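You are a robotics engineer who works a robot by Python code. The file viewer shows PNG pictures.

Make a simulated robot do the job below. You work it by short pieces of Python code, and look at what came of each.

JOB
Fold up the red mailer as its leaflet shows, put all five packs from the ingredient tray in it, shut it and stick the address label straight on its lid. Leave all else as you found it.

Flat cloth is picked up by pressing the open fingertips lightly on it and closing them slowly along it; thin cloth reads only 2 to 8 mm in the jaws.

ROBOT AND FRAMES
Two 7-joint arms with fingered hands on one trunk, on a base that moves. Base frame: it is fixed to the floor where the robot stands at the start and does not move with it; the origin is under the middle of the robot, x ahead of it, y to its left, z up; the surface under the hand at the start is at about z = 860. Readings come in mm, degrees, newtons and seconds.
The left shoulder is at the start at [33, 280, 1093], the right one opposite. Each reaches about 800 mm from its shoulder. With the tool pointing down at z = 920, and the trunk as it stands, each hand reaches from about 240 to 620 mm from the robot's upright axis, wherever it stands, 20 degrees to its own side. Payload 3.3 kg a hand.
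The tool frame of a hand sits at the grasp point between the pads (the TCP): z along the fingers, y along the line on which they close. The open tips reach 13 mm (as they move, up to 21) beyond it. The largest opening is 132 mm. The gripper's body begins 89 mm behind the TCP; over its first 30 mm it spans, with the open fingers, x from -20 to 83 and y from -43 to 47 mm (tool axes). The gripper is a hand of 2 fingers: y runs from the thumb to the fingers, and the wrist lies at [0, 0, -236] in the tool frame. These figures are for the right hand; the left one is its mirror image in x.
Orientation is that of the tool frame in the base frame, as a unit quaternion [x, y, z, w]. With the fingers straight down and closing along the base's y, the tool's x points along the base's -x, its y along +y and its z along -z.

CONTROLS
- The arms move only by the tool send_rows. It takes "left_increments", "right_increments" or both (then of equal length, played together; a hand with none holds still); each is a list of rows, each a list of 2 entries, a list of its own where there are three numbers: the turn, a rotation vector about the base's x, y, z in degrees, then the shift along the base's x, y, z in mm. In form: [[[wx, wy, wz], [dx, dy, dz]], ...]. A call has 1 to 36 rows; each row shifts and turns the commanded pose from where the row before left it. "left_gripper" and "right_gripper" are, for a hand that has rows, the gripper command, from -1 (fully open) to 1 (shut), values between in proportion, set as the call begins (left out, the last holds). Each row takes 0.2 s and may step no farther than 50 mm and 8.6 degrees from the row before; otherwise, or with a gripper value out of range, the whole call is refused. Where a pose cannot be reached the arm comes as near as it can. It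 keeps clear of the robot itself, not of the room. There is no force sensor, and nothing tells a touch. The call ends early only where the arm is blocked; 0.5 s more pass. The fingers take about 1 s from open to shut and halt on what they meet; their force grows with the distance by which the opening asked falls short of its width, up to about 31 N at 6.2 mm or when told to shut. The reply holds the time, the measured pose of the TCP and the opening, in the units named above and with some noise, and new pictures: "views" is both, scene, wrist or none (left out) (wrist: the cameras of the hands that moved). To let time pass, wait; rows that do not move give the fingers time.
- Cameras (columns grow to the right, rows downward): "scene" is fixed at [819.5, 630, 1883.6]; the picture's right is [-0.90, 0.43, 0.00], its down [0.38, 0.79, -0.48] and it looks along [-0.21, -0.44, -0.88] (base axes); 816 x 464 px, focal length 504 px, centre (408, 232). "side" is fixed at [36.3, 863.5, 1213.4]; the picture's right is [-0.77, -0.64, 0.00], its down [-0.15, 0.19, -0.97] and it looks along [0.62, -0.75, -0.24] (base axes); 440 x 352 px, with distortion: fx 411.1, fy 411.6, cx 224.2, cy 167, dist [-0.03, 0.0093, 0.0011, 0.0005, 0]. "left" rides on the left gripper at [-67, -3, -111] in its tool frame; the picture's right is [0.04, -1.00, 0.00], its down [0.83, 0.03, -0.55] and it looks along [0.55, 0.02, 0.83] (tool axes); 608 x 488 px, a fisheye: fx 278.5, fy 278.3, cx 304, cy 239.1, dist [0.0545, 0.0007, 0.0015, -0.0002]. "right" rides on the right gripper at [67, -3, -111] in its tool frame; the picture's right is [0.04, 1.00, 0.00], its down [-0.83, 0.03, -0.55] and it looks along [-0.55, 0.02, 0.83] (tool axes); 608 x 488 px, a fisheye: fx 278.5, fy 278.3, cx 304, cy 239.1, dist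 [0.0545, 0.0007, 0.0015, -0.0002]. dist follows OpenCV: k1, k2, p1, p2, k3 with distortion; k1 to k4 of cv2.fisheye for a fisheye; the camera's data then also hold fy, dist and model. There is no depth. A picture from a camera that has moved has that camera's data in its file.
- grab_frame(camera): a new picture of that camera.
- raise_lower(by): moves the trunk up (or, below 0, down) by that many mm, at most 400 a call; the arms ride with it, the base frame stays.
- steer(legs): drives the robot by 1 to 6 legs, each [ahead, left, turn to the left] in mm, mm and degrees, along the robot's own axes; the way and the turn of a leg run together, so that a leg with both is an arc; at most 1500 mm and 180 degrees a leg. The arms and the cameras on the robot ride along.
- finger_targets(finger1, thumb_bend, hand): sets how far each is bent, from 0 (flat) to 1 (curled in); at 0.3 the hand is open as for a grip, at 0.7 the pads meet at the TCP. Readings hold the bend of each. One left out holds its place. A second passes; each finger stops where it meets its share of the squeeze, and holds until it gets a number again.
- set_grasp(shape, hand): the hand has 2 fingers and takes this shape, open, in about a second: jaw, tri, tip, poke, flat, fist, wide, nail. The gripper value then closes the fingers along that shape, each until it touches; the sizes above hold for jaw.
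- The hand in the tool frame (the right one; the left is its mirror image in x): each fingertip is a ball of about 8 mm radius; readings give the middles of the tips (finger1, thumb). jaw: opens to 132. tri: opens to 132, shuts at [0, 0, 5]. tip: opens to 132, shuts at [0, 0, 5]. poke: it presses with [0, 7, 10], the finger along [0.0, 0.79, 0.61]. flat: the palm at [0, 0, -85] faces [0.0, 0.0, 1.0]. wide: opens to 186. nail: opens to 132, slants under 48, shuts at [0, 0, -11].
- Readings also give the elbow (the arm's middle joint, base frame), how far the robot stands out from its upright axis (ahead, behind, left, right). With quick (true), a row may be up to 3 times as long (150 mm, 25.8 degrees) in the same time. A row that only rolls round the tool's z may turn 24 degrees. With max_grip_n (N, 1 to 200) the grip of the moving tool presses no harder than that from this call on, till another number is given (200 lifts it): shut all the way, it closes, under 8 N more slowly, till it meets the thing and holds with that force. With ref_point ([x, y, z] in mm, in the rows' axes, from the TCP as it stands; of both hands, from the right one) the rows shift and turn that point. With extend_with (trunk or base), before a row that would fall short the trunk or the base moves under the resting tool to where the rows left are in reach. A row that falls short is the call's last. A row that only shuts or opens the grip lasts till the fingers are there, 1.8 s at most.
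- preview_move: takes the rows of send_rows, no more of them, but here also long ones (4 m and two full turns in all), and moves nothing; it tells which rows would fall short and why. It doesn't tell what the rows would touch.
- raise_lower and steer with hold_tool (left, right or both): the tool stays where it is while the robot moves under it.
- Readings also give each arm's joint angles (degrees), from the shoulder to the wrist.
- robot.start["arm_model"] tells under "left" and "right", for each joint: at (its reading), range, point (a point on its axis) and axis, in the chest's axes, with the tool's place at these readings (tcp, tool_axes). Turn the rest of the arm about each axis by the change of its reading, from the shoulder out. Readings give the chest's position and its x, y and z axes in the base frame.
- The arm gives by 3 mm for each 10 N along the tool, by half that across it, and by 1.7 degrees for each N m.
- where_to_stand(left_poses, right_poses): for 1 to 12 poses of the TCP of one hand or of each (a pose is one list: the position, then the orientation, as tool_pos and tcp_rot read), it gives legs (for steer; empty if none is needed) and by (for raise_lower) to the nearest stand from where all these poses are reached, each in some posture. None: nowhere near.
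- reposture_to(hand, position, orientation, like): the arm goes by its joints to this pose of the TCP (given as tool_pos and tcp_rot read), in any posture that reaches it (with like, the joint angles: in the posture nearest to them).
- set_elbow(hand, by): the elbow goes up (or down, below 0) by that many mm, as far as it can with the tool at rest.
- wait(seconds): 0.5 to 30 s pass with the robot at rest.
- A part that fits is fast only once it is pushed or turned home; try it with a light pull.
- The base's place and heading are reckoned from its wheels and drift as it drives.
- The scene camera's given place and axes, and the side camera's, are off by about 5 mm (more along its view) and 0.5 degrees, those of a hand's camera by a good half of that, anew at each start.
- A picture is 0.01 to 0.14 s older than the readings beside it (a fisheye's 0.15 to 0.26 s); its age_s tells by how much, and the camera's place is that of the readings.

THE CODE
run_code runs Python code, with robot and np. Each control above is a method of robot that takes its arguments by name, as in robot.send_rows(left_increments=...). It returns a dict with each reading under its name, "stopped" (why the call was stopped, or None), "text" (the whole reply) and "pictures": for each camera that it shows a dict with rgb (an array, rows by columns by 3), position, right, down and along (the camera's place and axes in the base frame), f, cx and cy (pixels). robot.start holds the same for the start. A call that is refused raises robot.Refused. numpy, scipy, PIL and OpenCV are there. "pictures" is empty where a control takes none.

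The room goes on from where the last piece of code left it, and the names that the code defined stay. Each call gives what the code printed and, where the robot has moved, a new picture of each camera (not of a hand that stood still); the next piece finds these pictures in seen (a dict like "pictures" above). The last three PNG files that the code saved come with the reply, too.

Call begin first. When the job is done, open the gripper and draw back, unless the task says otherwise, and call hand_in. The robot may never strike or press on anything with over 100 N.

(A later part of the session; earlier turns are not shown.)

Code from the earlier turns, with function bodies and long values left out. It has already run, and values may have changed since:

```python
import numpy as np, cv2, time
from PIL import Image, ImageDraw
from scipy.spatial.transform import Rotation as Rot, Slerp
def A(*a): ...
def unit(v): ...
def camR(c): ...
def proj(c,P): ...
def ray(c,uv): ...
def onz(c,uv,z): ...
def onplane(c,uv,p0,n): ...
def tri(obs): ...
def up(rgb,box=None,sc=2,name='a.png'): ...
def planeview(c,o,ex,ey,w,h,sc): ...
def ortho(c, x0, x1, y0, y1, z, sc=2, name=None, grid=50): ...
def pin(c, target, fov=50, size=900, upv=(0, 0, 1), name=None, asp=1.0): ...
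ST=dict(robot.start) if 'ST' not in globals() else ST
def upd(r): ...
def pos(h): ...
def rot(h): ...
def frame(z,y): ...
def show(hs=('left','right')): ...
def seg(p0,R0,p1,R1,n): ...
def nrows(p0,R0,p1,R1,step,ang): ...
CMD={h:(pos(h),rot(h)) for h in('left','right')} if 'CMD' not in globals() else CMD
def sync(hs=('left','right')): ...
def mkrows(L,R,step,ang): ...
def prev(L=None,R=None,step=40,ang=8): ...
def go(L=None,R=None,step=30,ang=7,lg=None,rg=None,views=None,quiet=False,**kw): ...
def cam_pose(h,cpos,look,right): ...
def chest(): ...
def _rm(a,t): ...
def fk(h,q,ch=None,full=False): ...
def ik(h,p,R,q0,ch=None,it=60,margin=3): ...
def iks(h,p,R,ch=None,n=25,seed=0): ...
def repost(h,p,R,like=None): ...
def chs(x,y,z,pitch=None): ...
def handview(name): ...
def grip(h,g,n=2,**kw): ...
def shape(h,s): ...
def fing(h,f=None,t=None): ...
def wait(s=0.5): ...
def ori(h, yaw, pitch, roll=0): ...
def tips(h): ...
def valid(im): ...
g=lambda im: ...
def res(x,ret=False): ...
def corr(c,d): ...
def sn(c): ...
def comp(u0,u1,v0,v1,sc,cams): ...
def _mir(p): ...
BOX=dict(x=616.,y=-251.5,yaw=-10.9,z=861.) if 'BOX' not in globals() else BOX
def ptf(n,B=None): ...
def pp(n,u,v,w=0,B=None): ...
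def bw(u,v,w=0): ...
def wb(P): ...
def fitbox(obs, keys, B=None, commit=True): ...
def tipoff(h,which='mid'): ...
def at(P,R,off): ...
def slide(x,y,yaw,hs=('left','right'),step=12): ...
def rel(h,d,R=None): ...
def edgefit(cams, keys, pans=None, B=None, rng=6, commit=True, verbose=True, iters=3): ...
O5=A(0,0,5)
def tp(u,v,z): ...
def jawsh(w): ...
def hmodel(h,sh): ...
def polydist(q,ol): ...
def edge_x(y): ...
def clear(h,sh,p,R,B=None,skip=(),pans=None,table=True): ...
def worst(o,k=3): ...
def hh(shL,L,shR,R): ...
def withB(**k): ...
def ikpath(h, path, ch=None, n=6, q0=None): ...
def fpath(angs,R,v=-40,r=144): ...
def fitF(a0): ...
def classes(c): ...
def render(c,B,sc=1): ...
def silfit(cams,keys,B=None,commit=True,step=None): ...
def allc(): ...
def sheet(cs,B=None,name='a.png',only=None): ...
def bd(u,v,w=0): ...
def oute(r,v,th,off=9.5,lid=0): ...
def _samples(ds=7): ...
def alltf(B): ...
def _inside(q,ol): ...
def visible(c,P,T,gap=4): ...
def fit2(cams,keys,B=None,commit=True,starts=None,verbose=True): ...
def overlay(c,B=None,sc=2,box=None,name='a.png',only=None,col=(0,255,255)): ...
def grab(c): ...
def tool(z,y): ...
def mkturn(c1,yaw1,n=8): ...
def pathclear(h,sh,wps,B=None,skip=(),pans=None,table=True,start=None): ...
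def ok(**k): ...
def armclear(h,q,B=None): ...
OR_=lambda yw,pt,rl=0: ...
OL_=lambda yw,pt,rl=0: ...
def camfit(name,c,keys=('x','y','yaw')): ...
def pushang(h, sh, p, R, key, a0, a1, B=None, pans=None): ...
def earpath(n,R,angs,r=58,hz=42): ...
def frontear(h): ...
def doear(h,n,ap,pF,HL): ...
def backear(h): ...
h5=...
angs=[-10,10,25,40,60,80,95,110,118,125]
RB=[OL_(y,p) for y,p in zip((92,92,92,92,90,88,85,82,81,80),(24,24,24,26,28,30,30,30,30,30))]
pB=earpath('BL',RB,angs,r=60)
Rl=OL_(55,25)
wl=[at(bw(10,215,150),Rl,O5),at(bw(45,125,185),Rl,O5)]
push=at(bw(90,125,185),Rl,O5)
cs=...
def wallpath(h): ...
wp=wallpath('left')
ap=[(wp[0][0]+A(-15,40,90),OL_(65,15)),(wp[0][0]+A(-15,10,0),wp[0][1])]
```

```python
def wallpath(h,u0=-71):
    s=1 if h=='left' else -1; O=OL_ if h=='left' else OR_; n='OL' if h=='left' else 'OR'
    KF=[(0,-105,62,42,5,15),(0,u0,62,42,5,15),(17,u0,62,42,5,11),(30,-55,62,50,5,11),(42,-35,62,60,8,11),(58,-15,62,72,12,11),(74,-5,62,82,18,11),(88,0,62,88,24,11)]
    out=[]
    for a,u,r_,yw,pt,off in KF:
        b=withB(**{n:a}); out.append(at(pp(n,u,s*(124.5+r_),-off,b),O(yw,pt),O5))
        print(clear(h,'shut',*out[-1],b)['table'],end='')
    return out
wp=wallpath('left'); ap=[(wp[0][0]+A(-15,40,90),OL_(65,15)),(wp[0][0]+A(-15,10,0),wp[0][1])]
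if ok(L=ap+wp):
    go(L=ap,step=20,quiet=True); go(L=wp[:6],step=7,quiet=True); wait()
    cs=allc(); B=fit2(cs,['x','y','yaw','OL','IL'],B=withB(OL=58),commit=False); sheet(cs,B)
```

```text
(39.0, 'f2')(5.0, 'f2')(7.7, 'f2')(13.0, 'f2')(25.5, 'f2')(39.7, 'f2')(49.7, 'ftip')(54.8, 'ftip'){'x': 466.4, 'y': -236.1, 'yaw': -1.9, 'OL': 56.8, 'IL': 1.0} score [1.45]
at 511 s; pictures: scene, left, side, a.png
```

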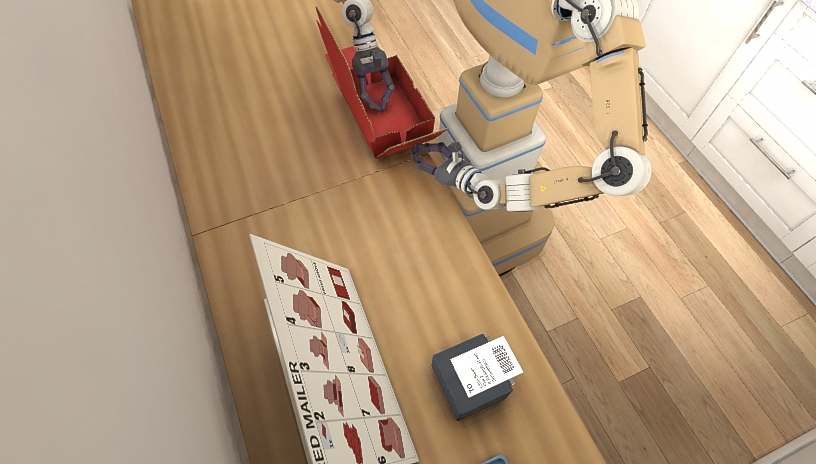

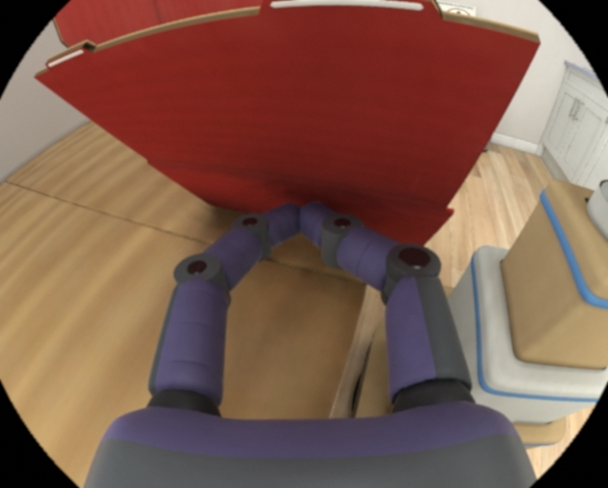

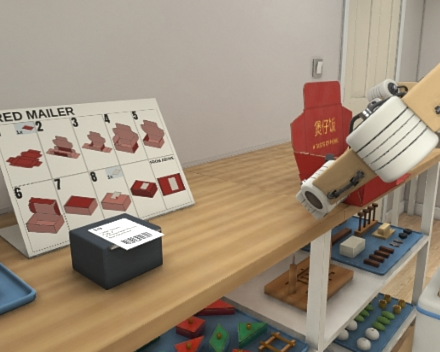

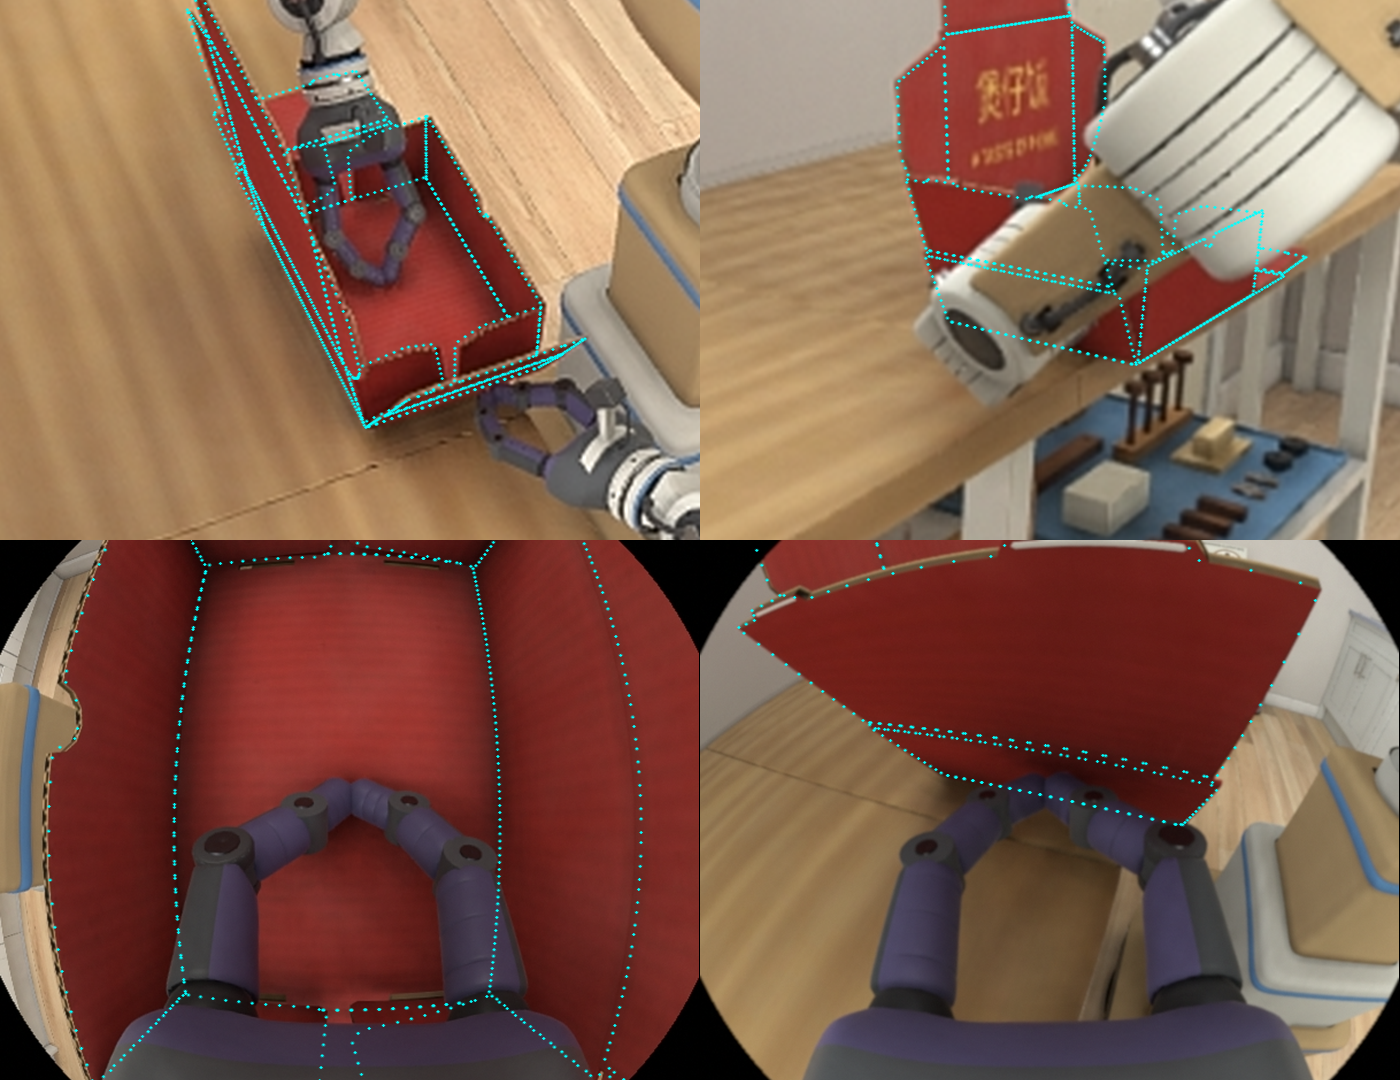

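```python
go(L=wp[6:],step=6,quiet=True); wait()
cs=allc(); B=fit2(cs,['x','y','yaw','OL','IL','B','lid'],B=withB(OL=87),commit=False); sheet(cs,B); print(pos('left')-CMD['left'][0])
go(L=[wp[6],wp[5],(wp[4][0]+A(0,15,5),wp[5][1])],step=8,quiet=True); go(L=at(bw(-10,260,90),OL_(80,22),O5),step=15,quiet=True); wait()
cs=allc(); fit2(cs,['x','y','yaw','OL','IL','B','lid'],B={**B,'OL':55});
```

```text
{'x': 466.6, 'y': -233.6, 'yaw': -1.9, 'OL': 88.4, 'IL': 0.8, 'B': 82.8, 'lid': 2.2} score [1.38]
[-0.5  0.5 -0.4]
{'x': 466.5, 'y': -234.4, 'yaw': -1.8, 'OL': 53.5, 'IL': 13.0, 'B': 84.1, 'lid': 0.4} score [1.31]
at 523 s; pictures: scene, left, side, a.png
```

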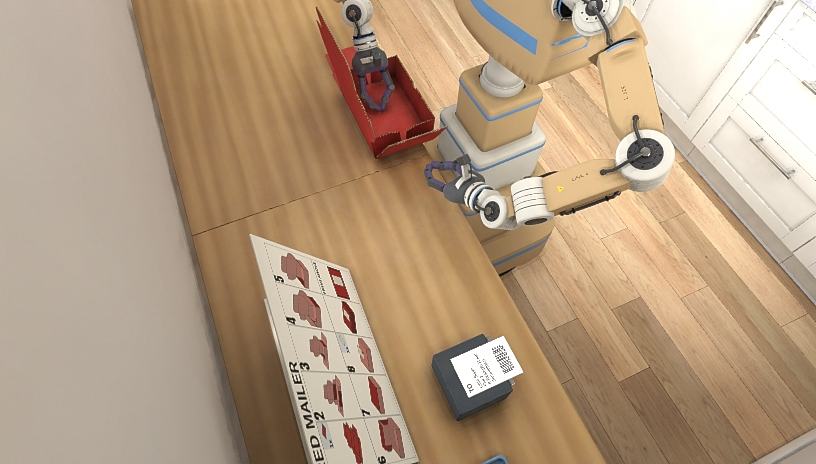

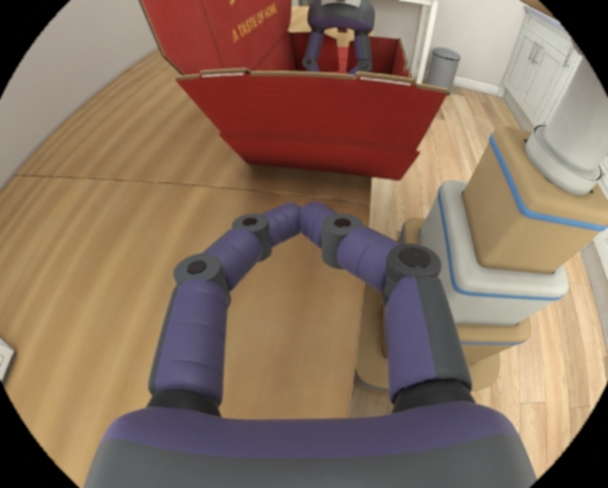

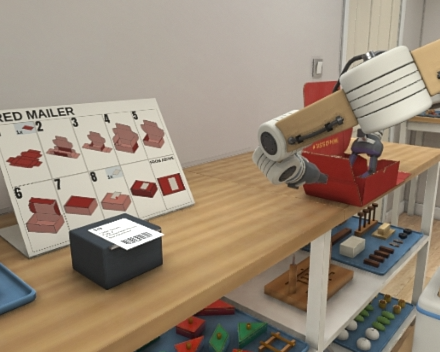

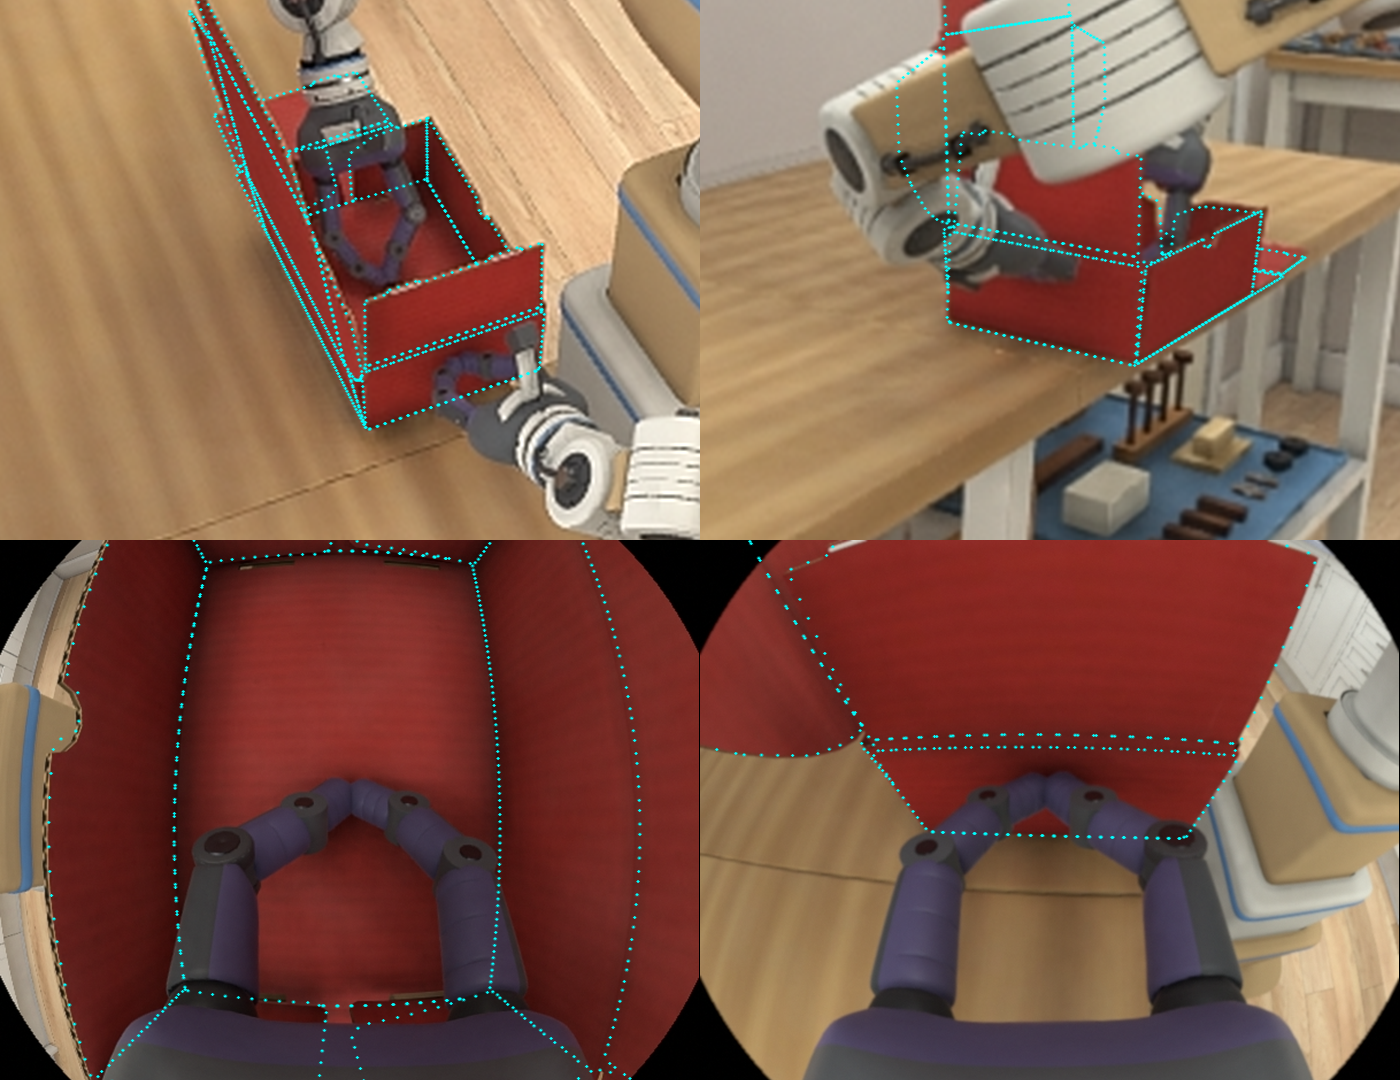

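```python
BOX.update(OL=56,IL=3)
HL=at(tp(0,25,868.5),OL_(86,56),O5)
wr=[rel('right',[0,-20,110]),at(bw(-20,-230,140),OR_(80,30),O5)]
wl=[at(bw(-10,270,190),OL_(82,30),O5),at(bw(-10,150,200),OL_(85,45),O5),(HL[0]+A(0,10,130),HL[1]),(HL[0]+A(0,0,15),HL[1])]
print(pathclear('left','shut',wl),pathclear('right','shut',wr))
wp=wallpath('right',-72); ap=[(wp[0][0]+A(-15,-40,90),OR_(65,15)),(wp[0][0]+A(-15,-10,0),wp[0][1])]
print(pathclear('right','shut',wr+ap))
if ok(L=wl+[HL]) and ok(R=wr+ap+wp):
    go(R=wr,quiet=True); go(L=wl,step=25,quiet=True); go(L=HL,step=8,quiet=True)
    go(R=ap,step=20,quiet=True); go(R=wp[:6],step=7,quiet=True); wait()
    cs=allc(); B=fit2(cs,['x','y','yaw','OR','IR','OL','IL'],B=withB(OR=58),commit=False); sheet(cs,B)
```

```text
[(43.1, 'IL', 'ttip'), (50.4, 'IL', 'ttip'), (49.6, 'lid', 'f1'), (14.1, 'base', 'ftip')] [(10.1, 'base', 'ftip'), (42.5, 'lid', 'f1')]
(34.0, 'f2')(1.0, 'f2')(4.5, 'f2')(13.0, 'f2')(25.5, 'f2')(39.7, 'f2')(49.7, 'ftip')(54.8, 'ftip')[(10.1, 'base', 'ftip'), (42.5, 'lid', 'f1'), (70.5, 'IR', 'f2'), (22.3, 'IR', 'f2')]
left err [ 1.4 -0.7  5.8] ang 0.7
{'x': 467.8, 'y': -235.2, 'yaw': -0.6, 'OR': 60.0, 'IR': 2.5, 'OL': 53.3, 'IL': 13.4} score [1.43]
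at 543 s; pictures: scene, right, left, side, a.png
```

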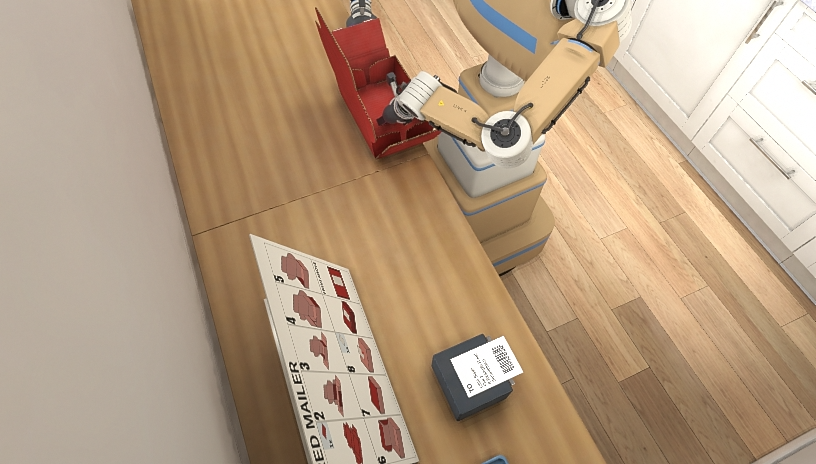

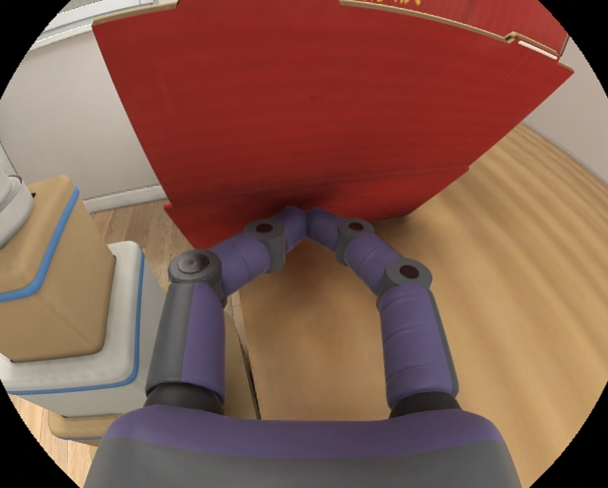

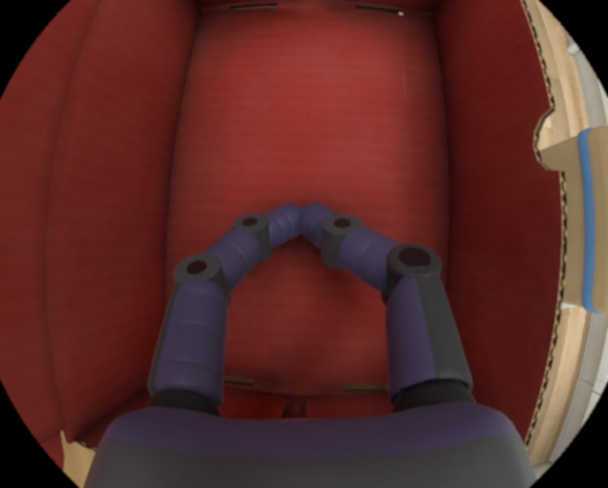

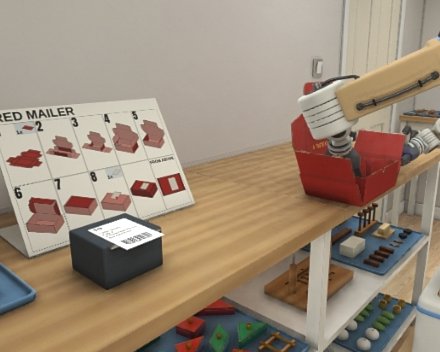

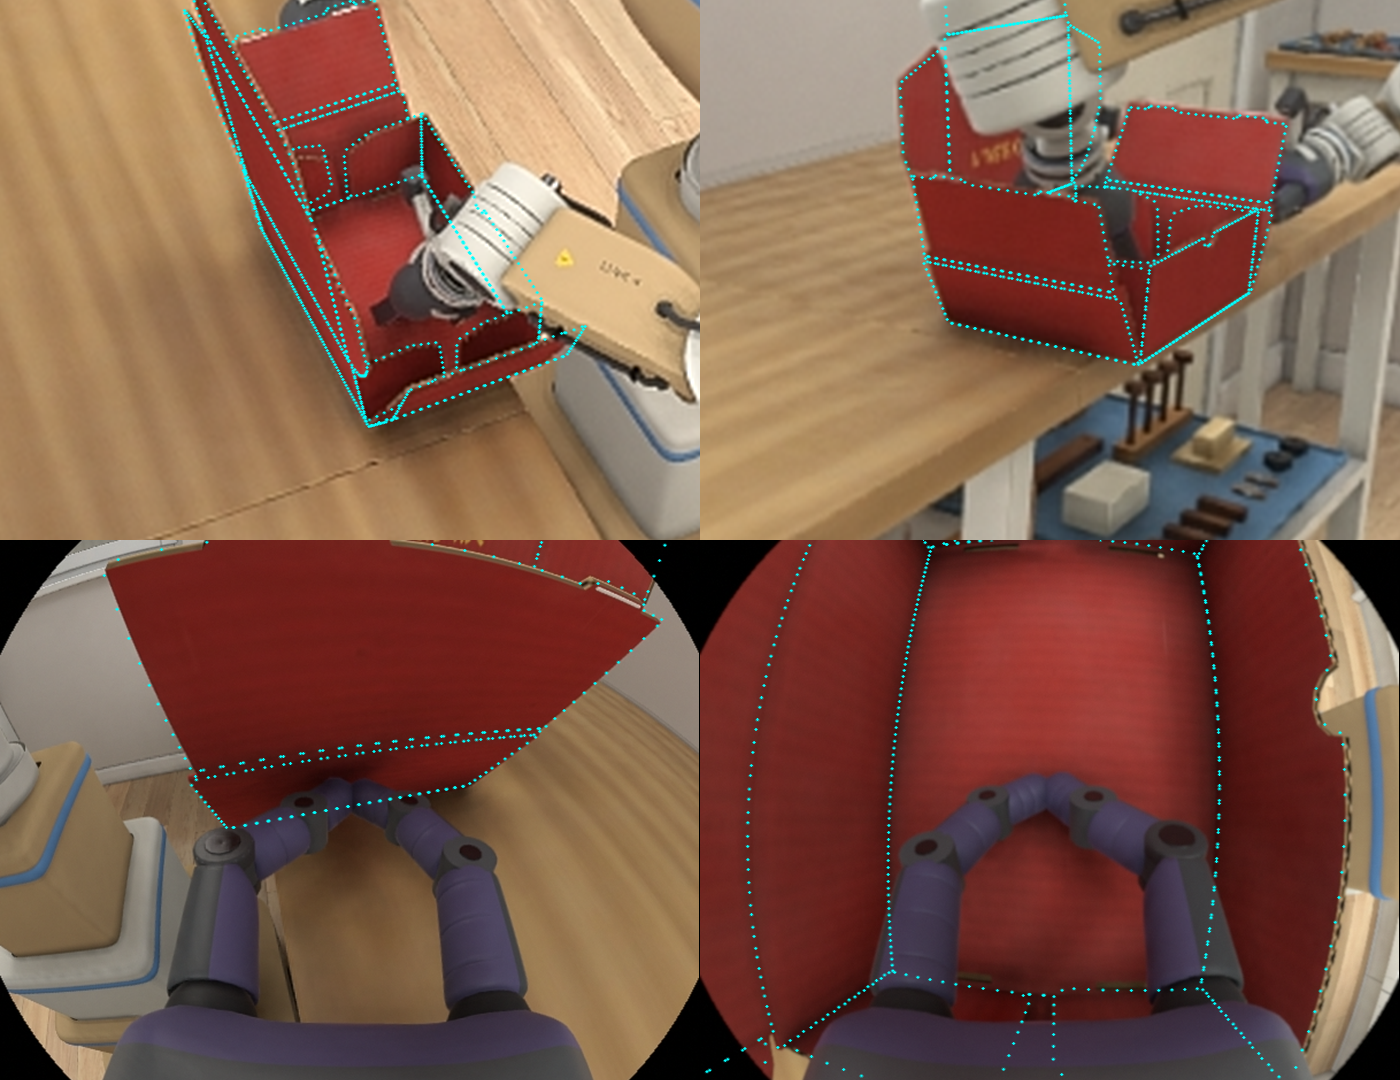

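```python
BOX.update(x=B['x'],y=B['y'],yaw=B['yaw'],OL=B['OL'],IL=B['IL'])
wp=wallpath('right',-72); print()
go(R=wp[6:],step=6,quiet=True); wait()
cs=allc(); B=fit2(cs,['x','y','yaw','OR','IR','B','lid'],B=withB(OR=87),commit=False)
go(R=[wp[6],wp[5],(wp[4][0]+A(0,-15,5),wp[5][1])],step=8,quiet=True); go(R=at(bw(-10,-275,90),OR_(85,18),O5),step=15,quiet=True); wait()
cs=allc(); fit2(cs,['x','y','yaw','OR','IR','B','lid'],B={**B,'OR':55})
def rollpose(h,p,zo,tt,s0=-10.5,u=0):
    sg=1 if h=='left' else -1
    R=Rot.from_euler('z',BOX['yaw'],degrees=True)*(OL_ if h=='left' else OR_)(90,p,-90)
    return at(bw(u,sg*(124.5-s0),zo),R,np.array(tt,float))
tt=A(0,-40,5); sh=jawsh(64)
pre=[at(bw(-5,-300,100),OR_(88,15,-45),O5),rollpose('right',15,55,tt,-130)]
rp=[rollpose('right',15,55,tt,s) for s in(-80,-40)]+[rollpose('right',p,55,tt) for p in(15,30,45,60,75,90)]
print(pathclear('right',sh,pre))
for p in rp[2:]:
    b=withB(OR=90,SR=0,IR=0)
    for psi in range(180,-1,-2):
        b.update(SR=psi/2,IR=psi/2)
        if clear('right',sh,*p,b,pans=['IR'],table=False)['IR'][0]<0: break
    print(psi,clear('right',sh,*p,b,pans=['IR'],table=False),worst(clear('right',sh,*p,b,skip=[('IR',''),('OR','t')]),2),hh('shut',CMD['left'],sh,p),worst(clear('left','shut',*CMD['left'],b,pans=['IR'],table=False),1))
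print(ok(R=pre+rp+[rollpose('right',90,25,A(0,-13,5))]))
```

```text
(28.7, 'f2')(-4.3, 'f2')(1.0, 'f2')(13.0, 'f2')(25.5, 'f2')(39.7, 'f2')(49.7, 'ftip')(54.8, 'ftip')
{'x': 467.6, 'y': -236.7, 'yaw': -1.2, 'OR': 86.9, 'IR': 12.4, 'B': 82.4, 'lid': 3.2} score [1.46]
{'x': 468.0, 'y': -235.8, 'yaw': -0.8, 'OR': 53.9, 'IR': 1.8, 'B': 84.6, 'lid': 0.1} score [1.38]
[(61.9, 'IR', 'ftip'), (9.3, 'IR', 'ftip')]
20 {'IR': (-0.3, 'ftip')} [(2.6, 'BR', 'ttip'), (6.5, 'FR', 'ttip')] (125.8, 'cam', 'ftip') [(115.8, 'IR', 'cam')]
42 {'IR': (-1.2, 'ftip')} [(2.7, 'BR', 'ttip'), (6.6, 'FR', 'ttip')] (107.4, 'cam', 'ftip') [(89.8, 'IR', 'cam')]
64 {'IR': (-1.2, 'ftip')} [(2.7, 'BR', 'ttip'), (6.6, 'FR', 'ttip')] (88.6, 'cam', 'f2') [(75.2, 'IR', 'cam')]
84 {'IR': (-1.3, 'ftip')} [(2.8, 'BR', 'ttip'), (6.7, 'FR', 'ttip')] (74.3, 'cam', 'f2') [(79.2, 'IR', 'cam')]
102 {'IR': (-1.2, 'ftip')} [(2.8, 'BR', 'ttip'), (6.7, 'FR', 'ttip')] (63.4, 'cam', 'f1') [(77.5, 'IR', 't2')]
118 {'IR': (-1.2, 'ftip')} [(2.8, 'BR', 'ttip'), (4.3, 'SR', 't2')] (55.9, 'cam', 'f1') [(75.8, 'IR', 't2')]
True
at 551 s; pictures: scene, right, side
```

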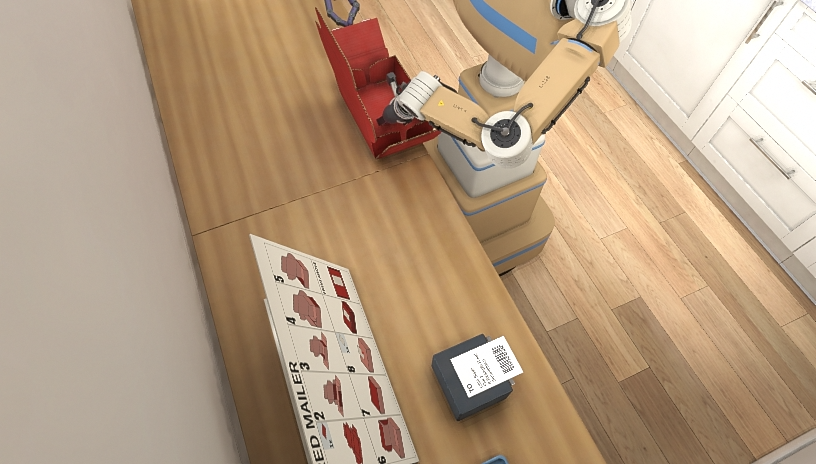

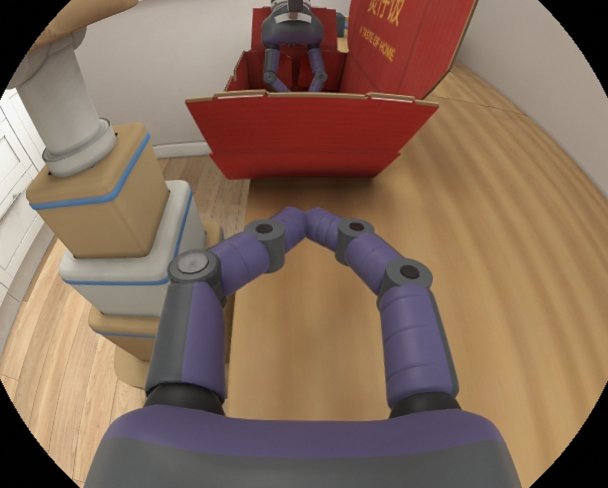

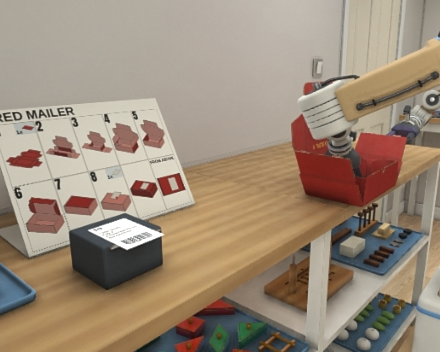

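```python
go(R=pre[0],rg=0.03,max_grip_n=15,quiet=True); wait(1); print(ST['right_width'],ST['right_fingertips']); tt=tipoff('right','t')
rp=[rollpose('right',15,z,tt,s) for s,z in((-135,36),(-100,36),(-70,40),(-40,48))]+[rollpose('right',p,55,tt,-11) for p in(15,30,45)]
print(pathclear('right',sh,rp[:1]))
go(R=rp[0],step=20,quiet=True); go(R=rp[1:5],step=7,quiet=True); wait(); c_a=grab('right'); print(pos('right')-CMD['right'][0],ST['right_fingertips'])
go(R=rp[5:],step=7,ang=3,quiet=True); wait()
cs=allc(); B=fit2(cs,['x','y','yaw','OR','SR','IR'],B=withB(OR=89,SR=35,IR=28),commit=False); sheet(cs,B); print(pos('right')-CMD['right'][0],ST['right_fingertips'])
```

```text
63.3 [[0.2, 39.3, 6.0], [-0.2, -40.4, 4.5]]
[(18.6, 'IR', 'ftip')]
[ 1.1 -0.3  1.2] [[-0.4, 39.9, 5.3], [-0.2, -40.4, 4.5]]
{'x': 468.2, 'y': -237.3, 'yaw': -1.0, 'OR': 93.2, 'SR': 57.5, 'IR': -5.5} score [1.4]
[ 1.  -0.1  1.2] [[0.0, 40.0, 5.2], [-0.2, -40.4, 4.5]]
at 563 s; pictures: scene, right, side, a.png
```

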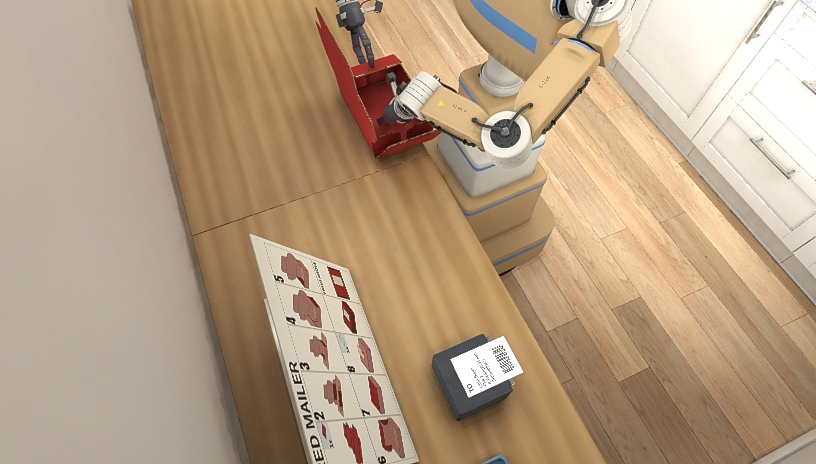

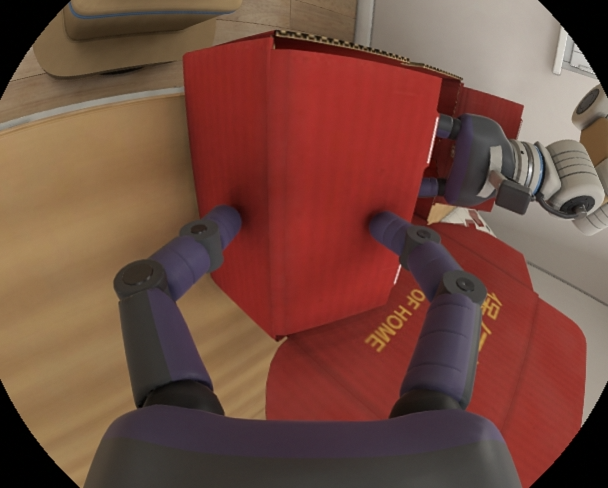

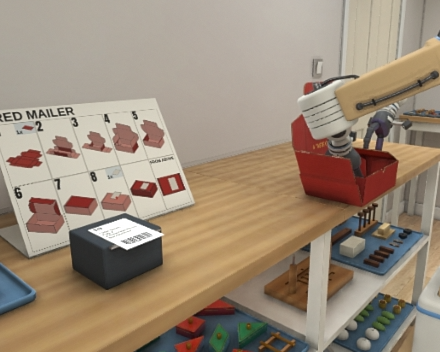

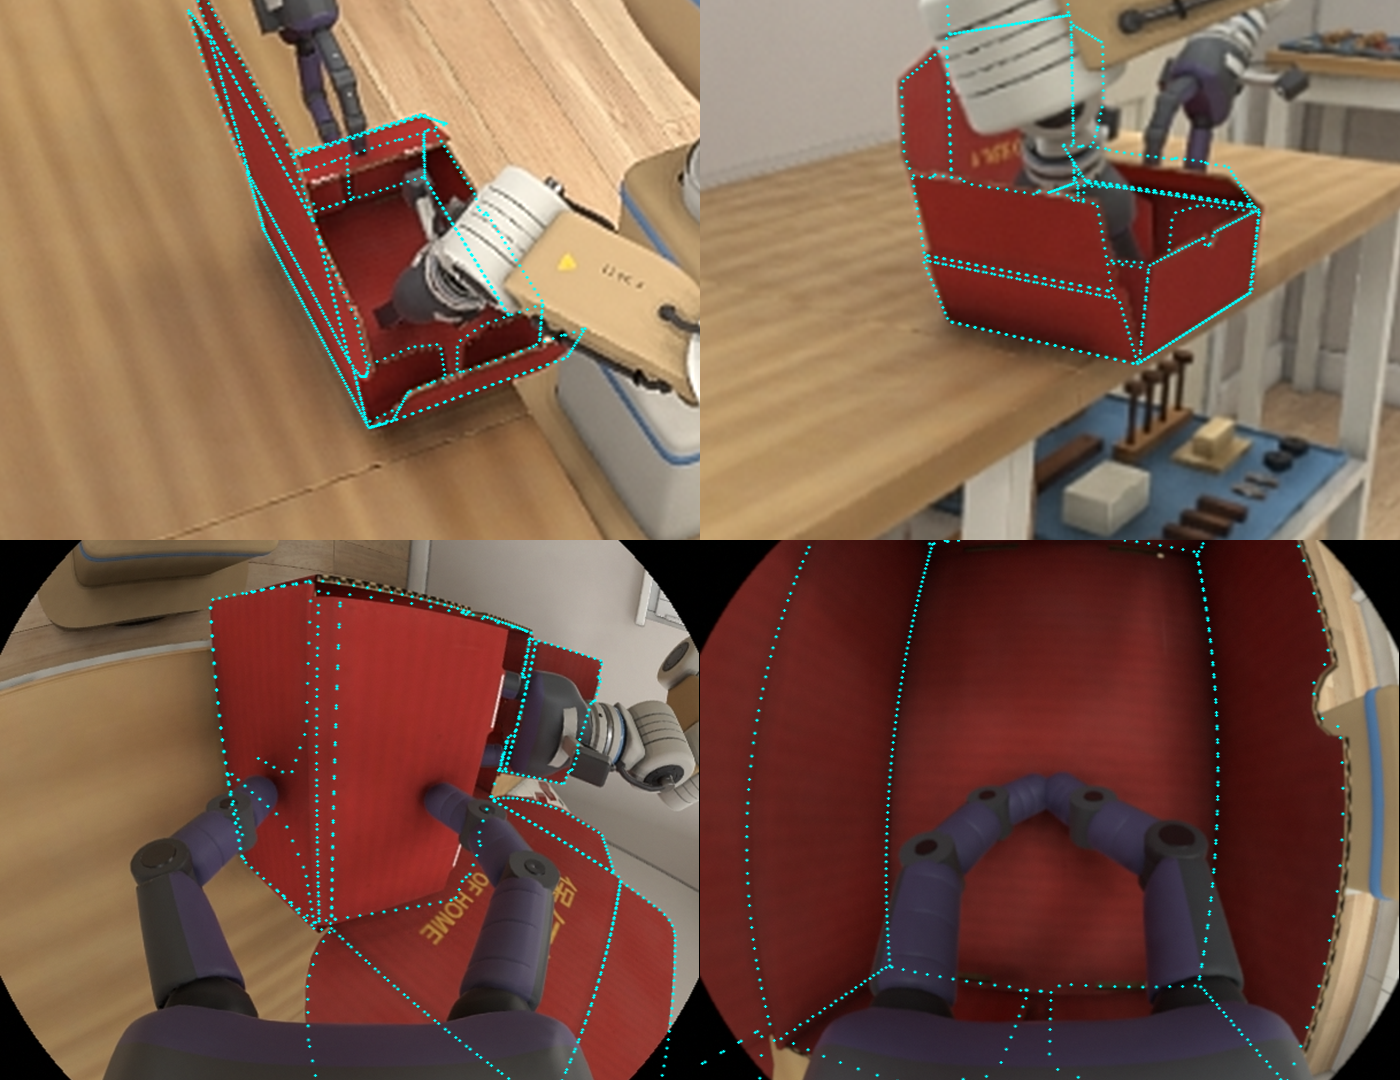

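```python
go(R=[rollpose('right',p,55,tt,-11) for p in(60,75)],step=7,ang=3,quiet=True); wait(); c_b=grab('right')
go(R=rollpose('right',90,55,tt,-11),step=7,ang=3,quiet=True); wait()
cs=allc(); B=fit2(cs,['OR','SR','IR','B','lid'],B=withB(OR=90,SR=70,IR=48),commit=False); sheet(cs,B); print(pos('right')-CMD['right'][0],ST['right_fingertips']); up(c_b,sc=1.5,name='b.png');
```

```text
{'OR': 88.9, 'SR': 72.4, 'IR': 45.6, 'B': 86.7, 'lid': 0.3} score [1.45]
[0.  0.8 0.2] [[0.1, 41.3, 5.1], [0.1, -40.4, 5.4]]
at 569 s; pictures: scene, right, side, a.png, b.png
```

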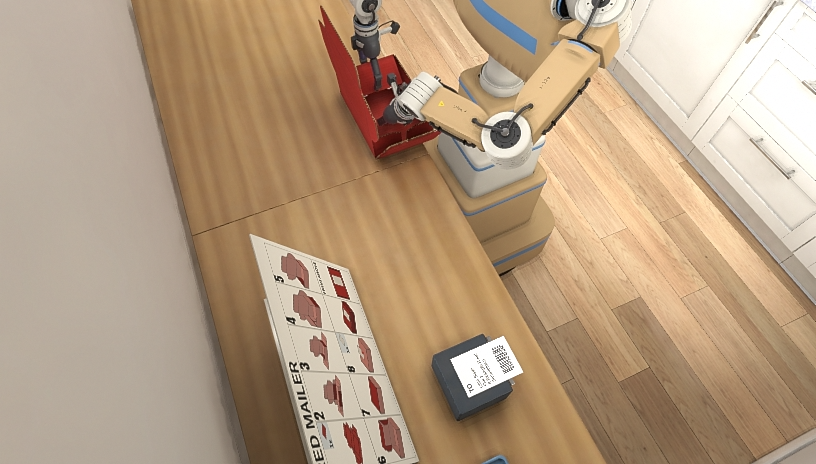

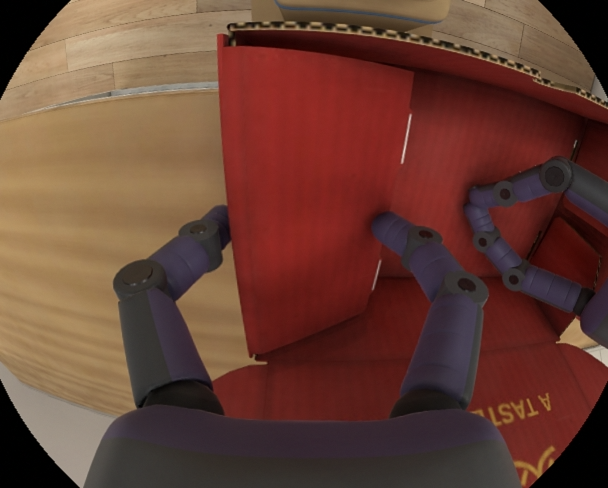

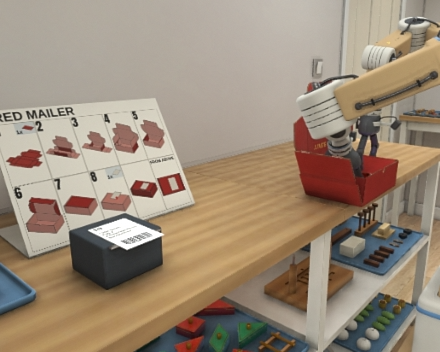

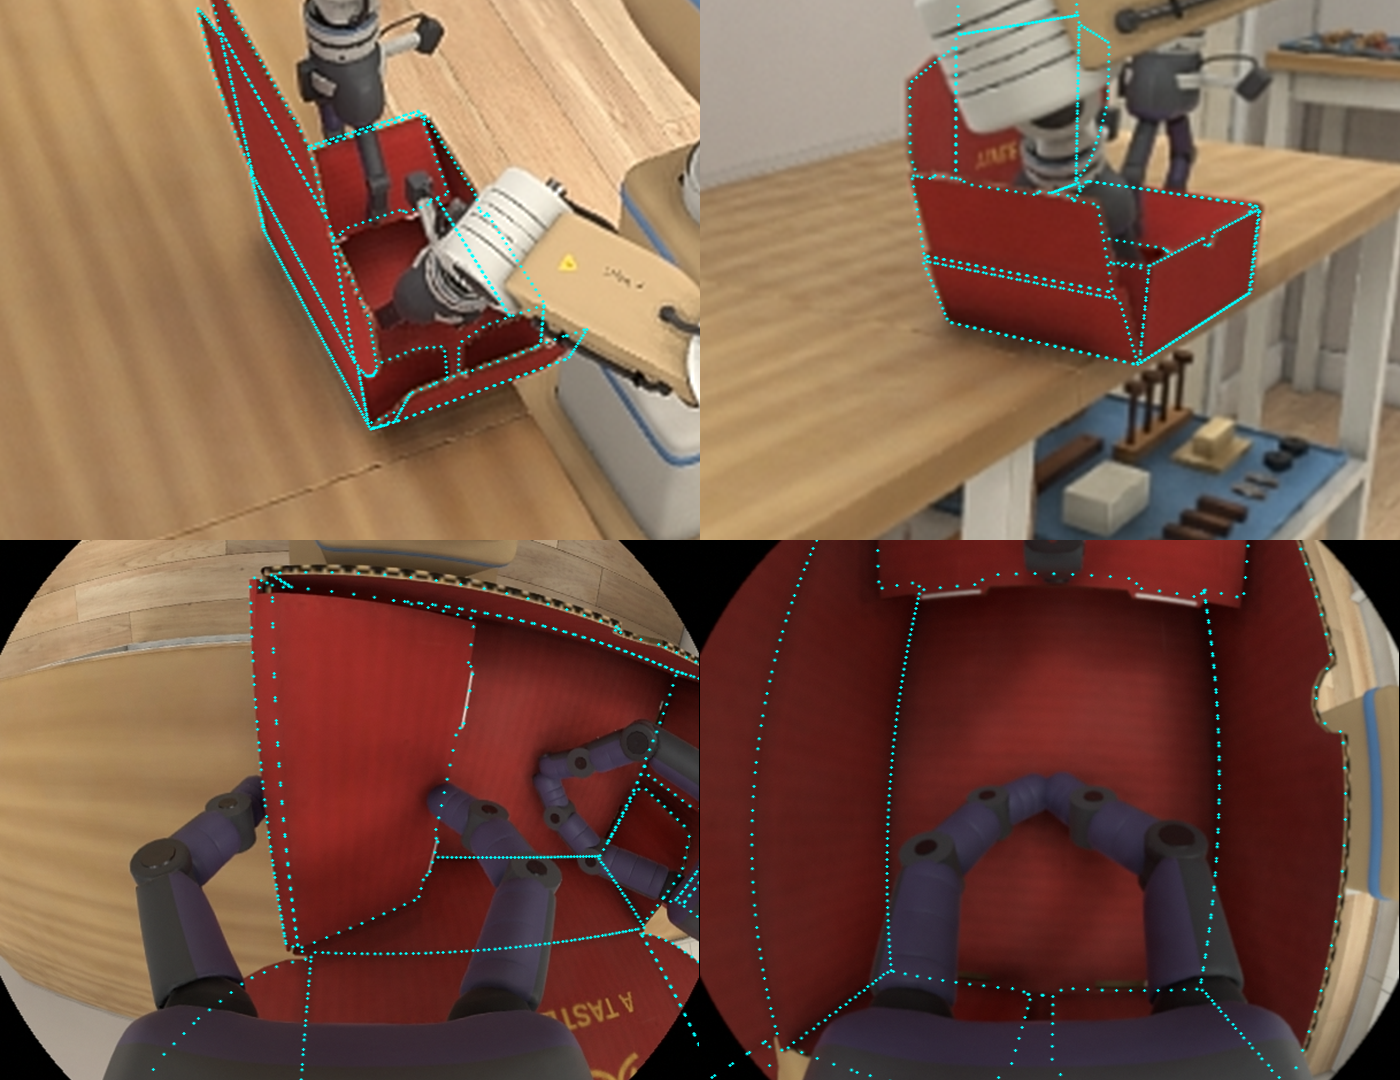

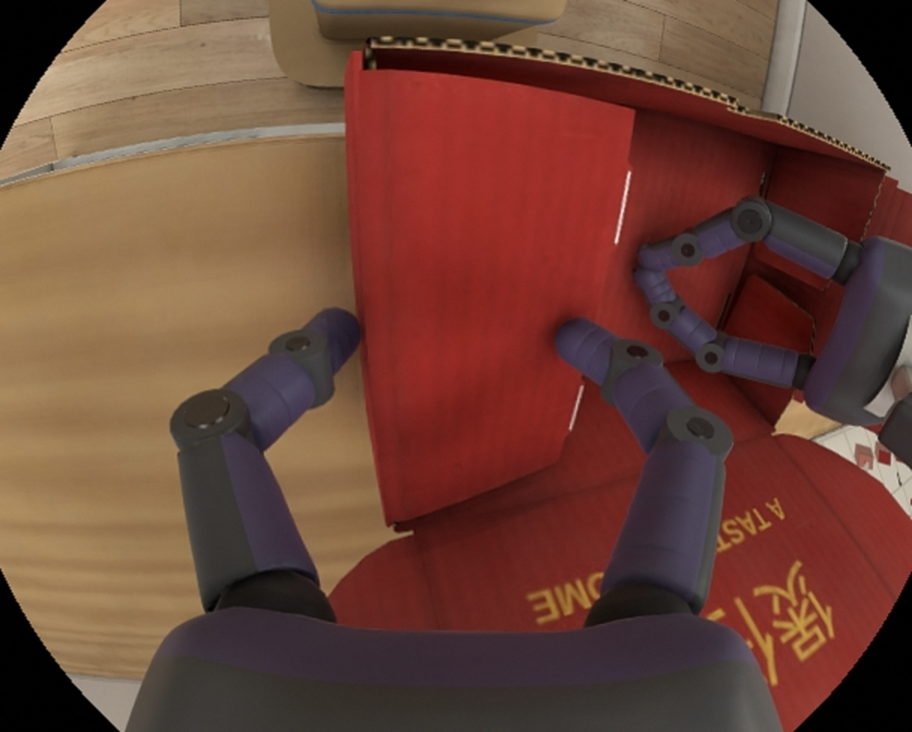

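```python
def rollclose(h,steps):
    K={'left':('L','lg'),'right':('R','rg')}[h]; ims=[]
    for d,zo in steps:
        g=1-(d-16)/66; p=rollpose(h,90,zo,A(0,-d/2,5),-11)
        go(**{K[0]:p,K[1]:float(g)},step=12,quiet=True); wait(0.5)
        t=wb(tips(h)); print(d,zo,'w',ST[h+'_width'],'s',124.5-np.abs(t[:,1]),'z',t[:,2],'err',pos(h)-p[0])
        ims.append(np.array(up(grab(h),(150,0,500,400),1.3,None)))
    return ims
ims=rollclose('right',[(70,51),(59,43),(48,37),(38,33)])
Image.fromarray(np.vstack([np.hstack(ims[:2]),np.hstack(ims[2:])])).save('a.png')
up(grab('left'),(120,0,490,200),3,'b.png');
```

```text
70 51 w 49.3 s [54.3 -9.7] z [49.6 51.5] err [-0.5 -0.9 -0.8]
59 43 w 38.2 s [41.9 -9. ] z [44.1 43.8] err [ 1.3 -0.1 -0.6]
48 37 w 26.7 s [32.5 -8.7] z [38.6 39.6] err [ 0.7 -0.8  1.4]
38 33 w 24.0 s [25.2 -8.1] z [35.6 36.7] err [0.1 0.4 1.7]
at 574 s; pictures: scene, right, side, a.png, b.png
```

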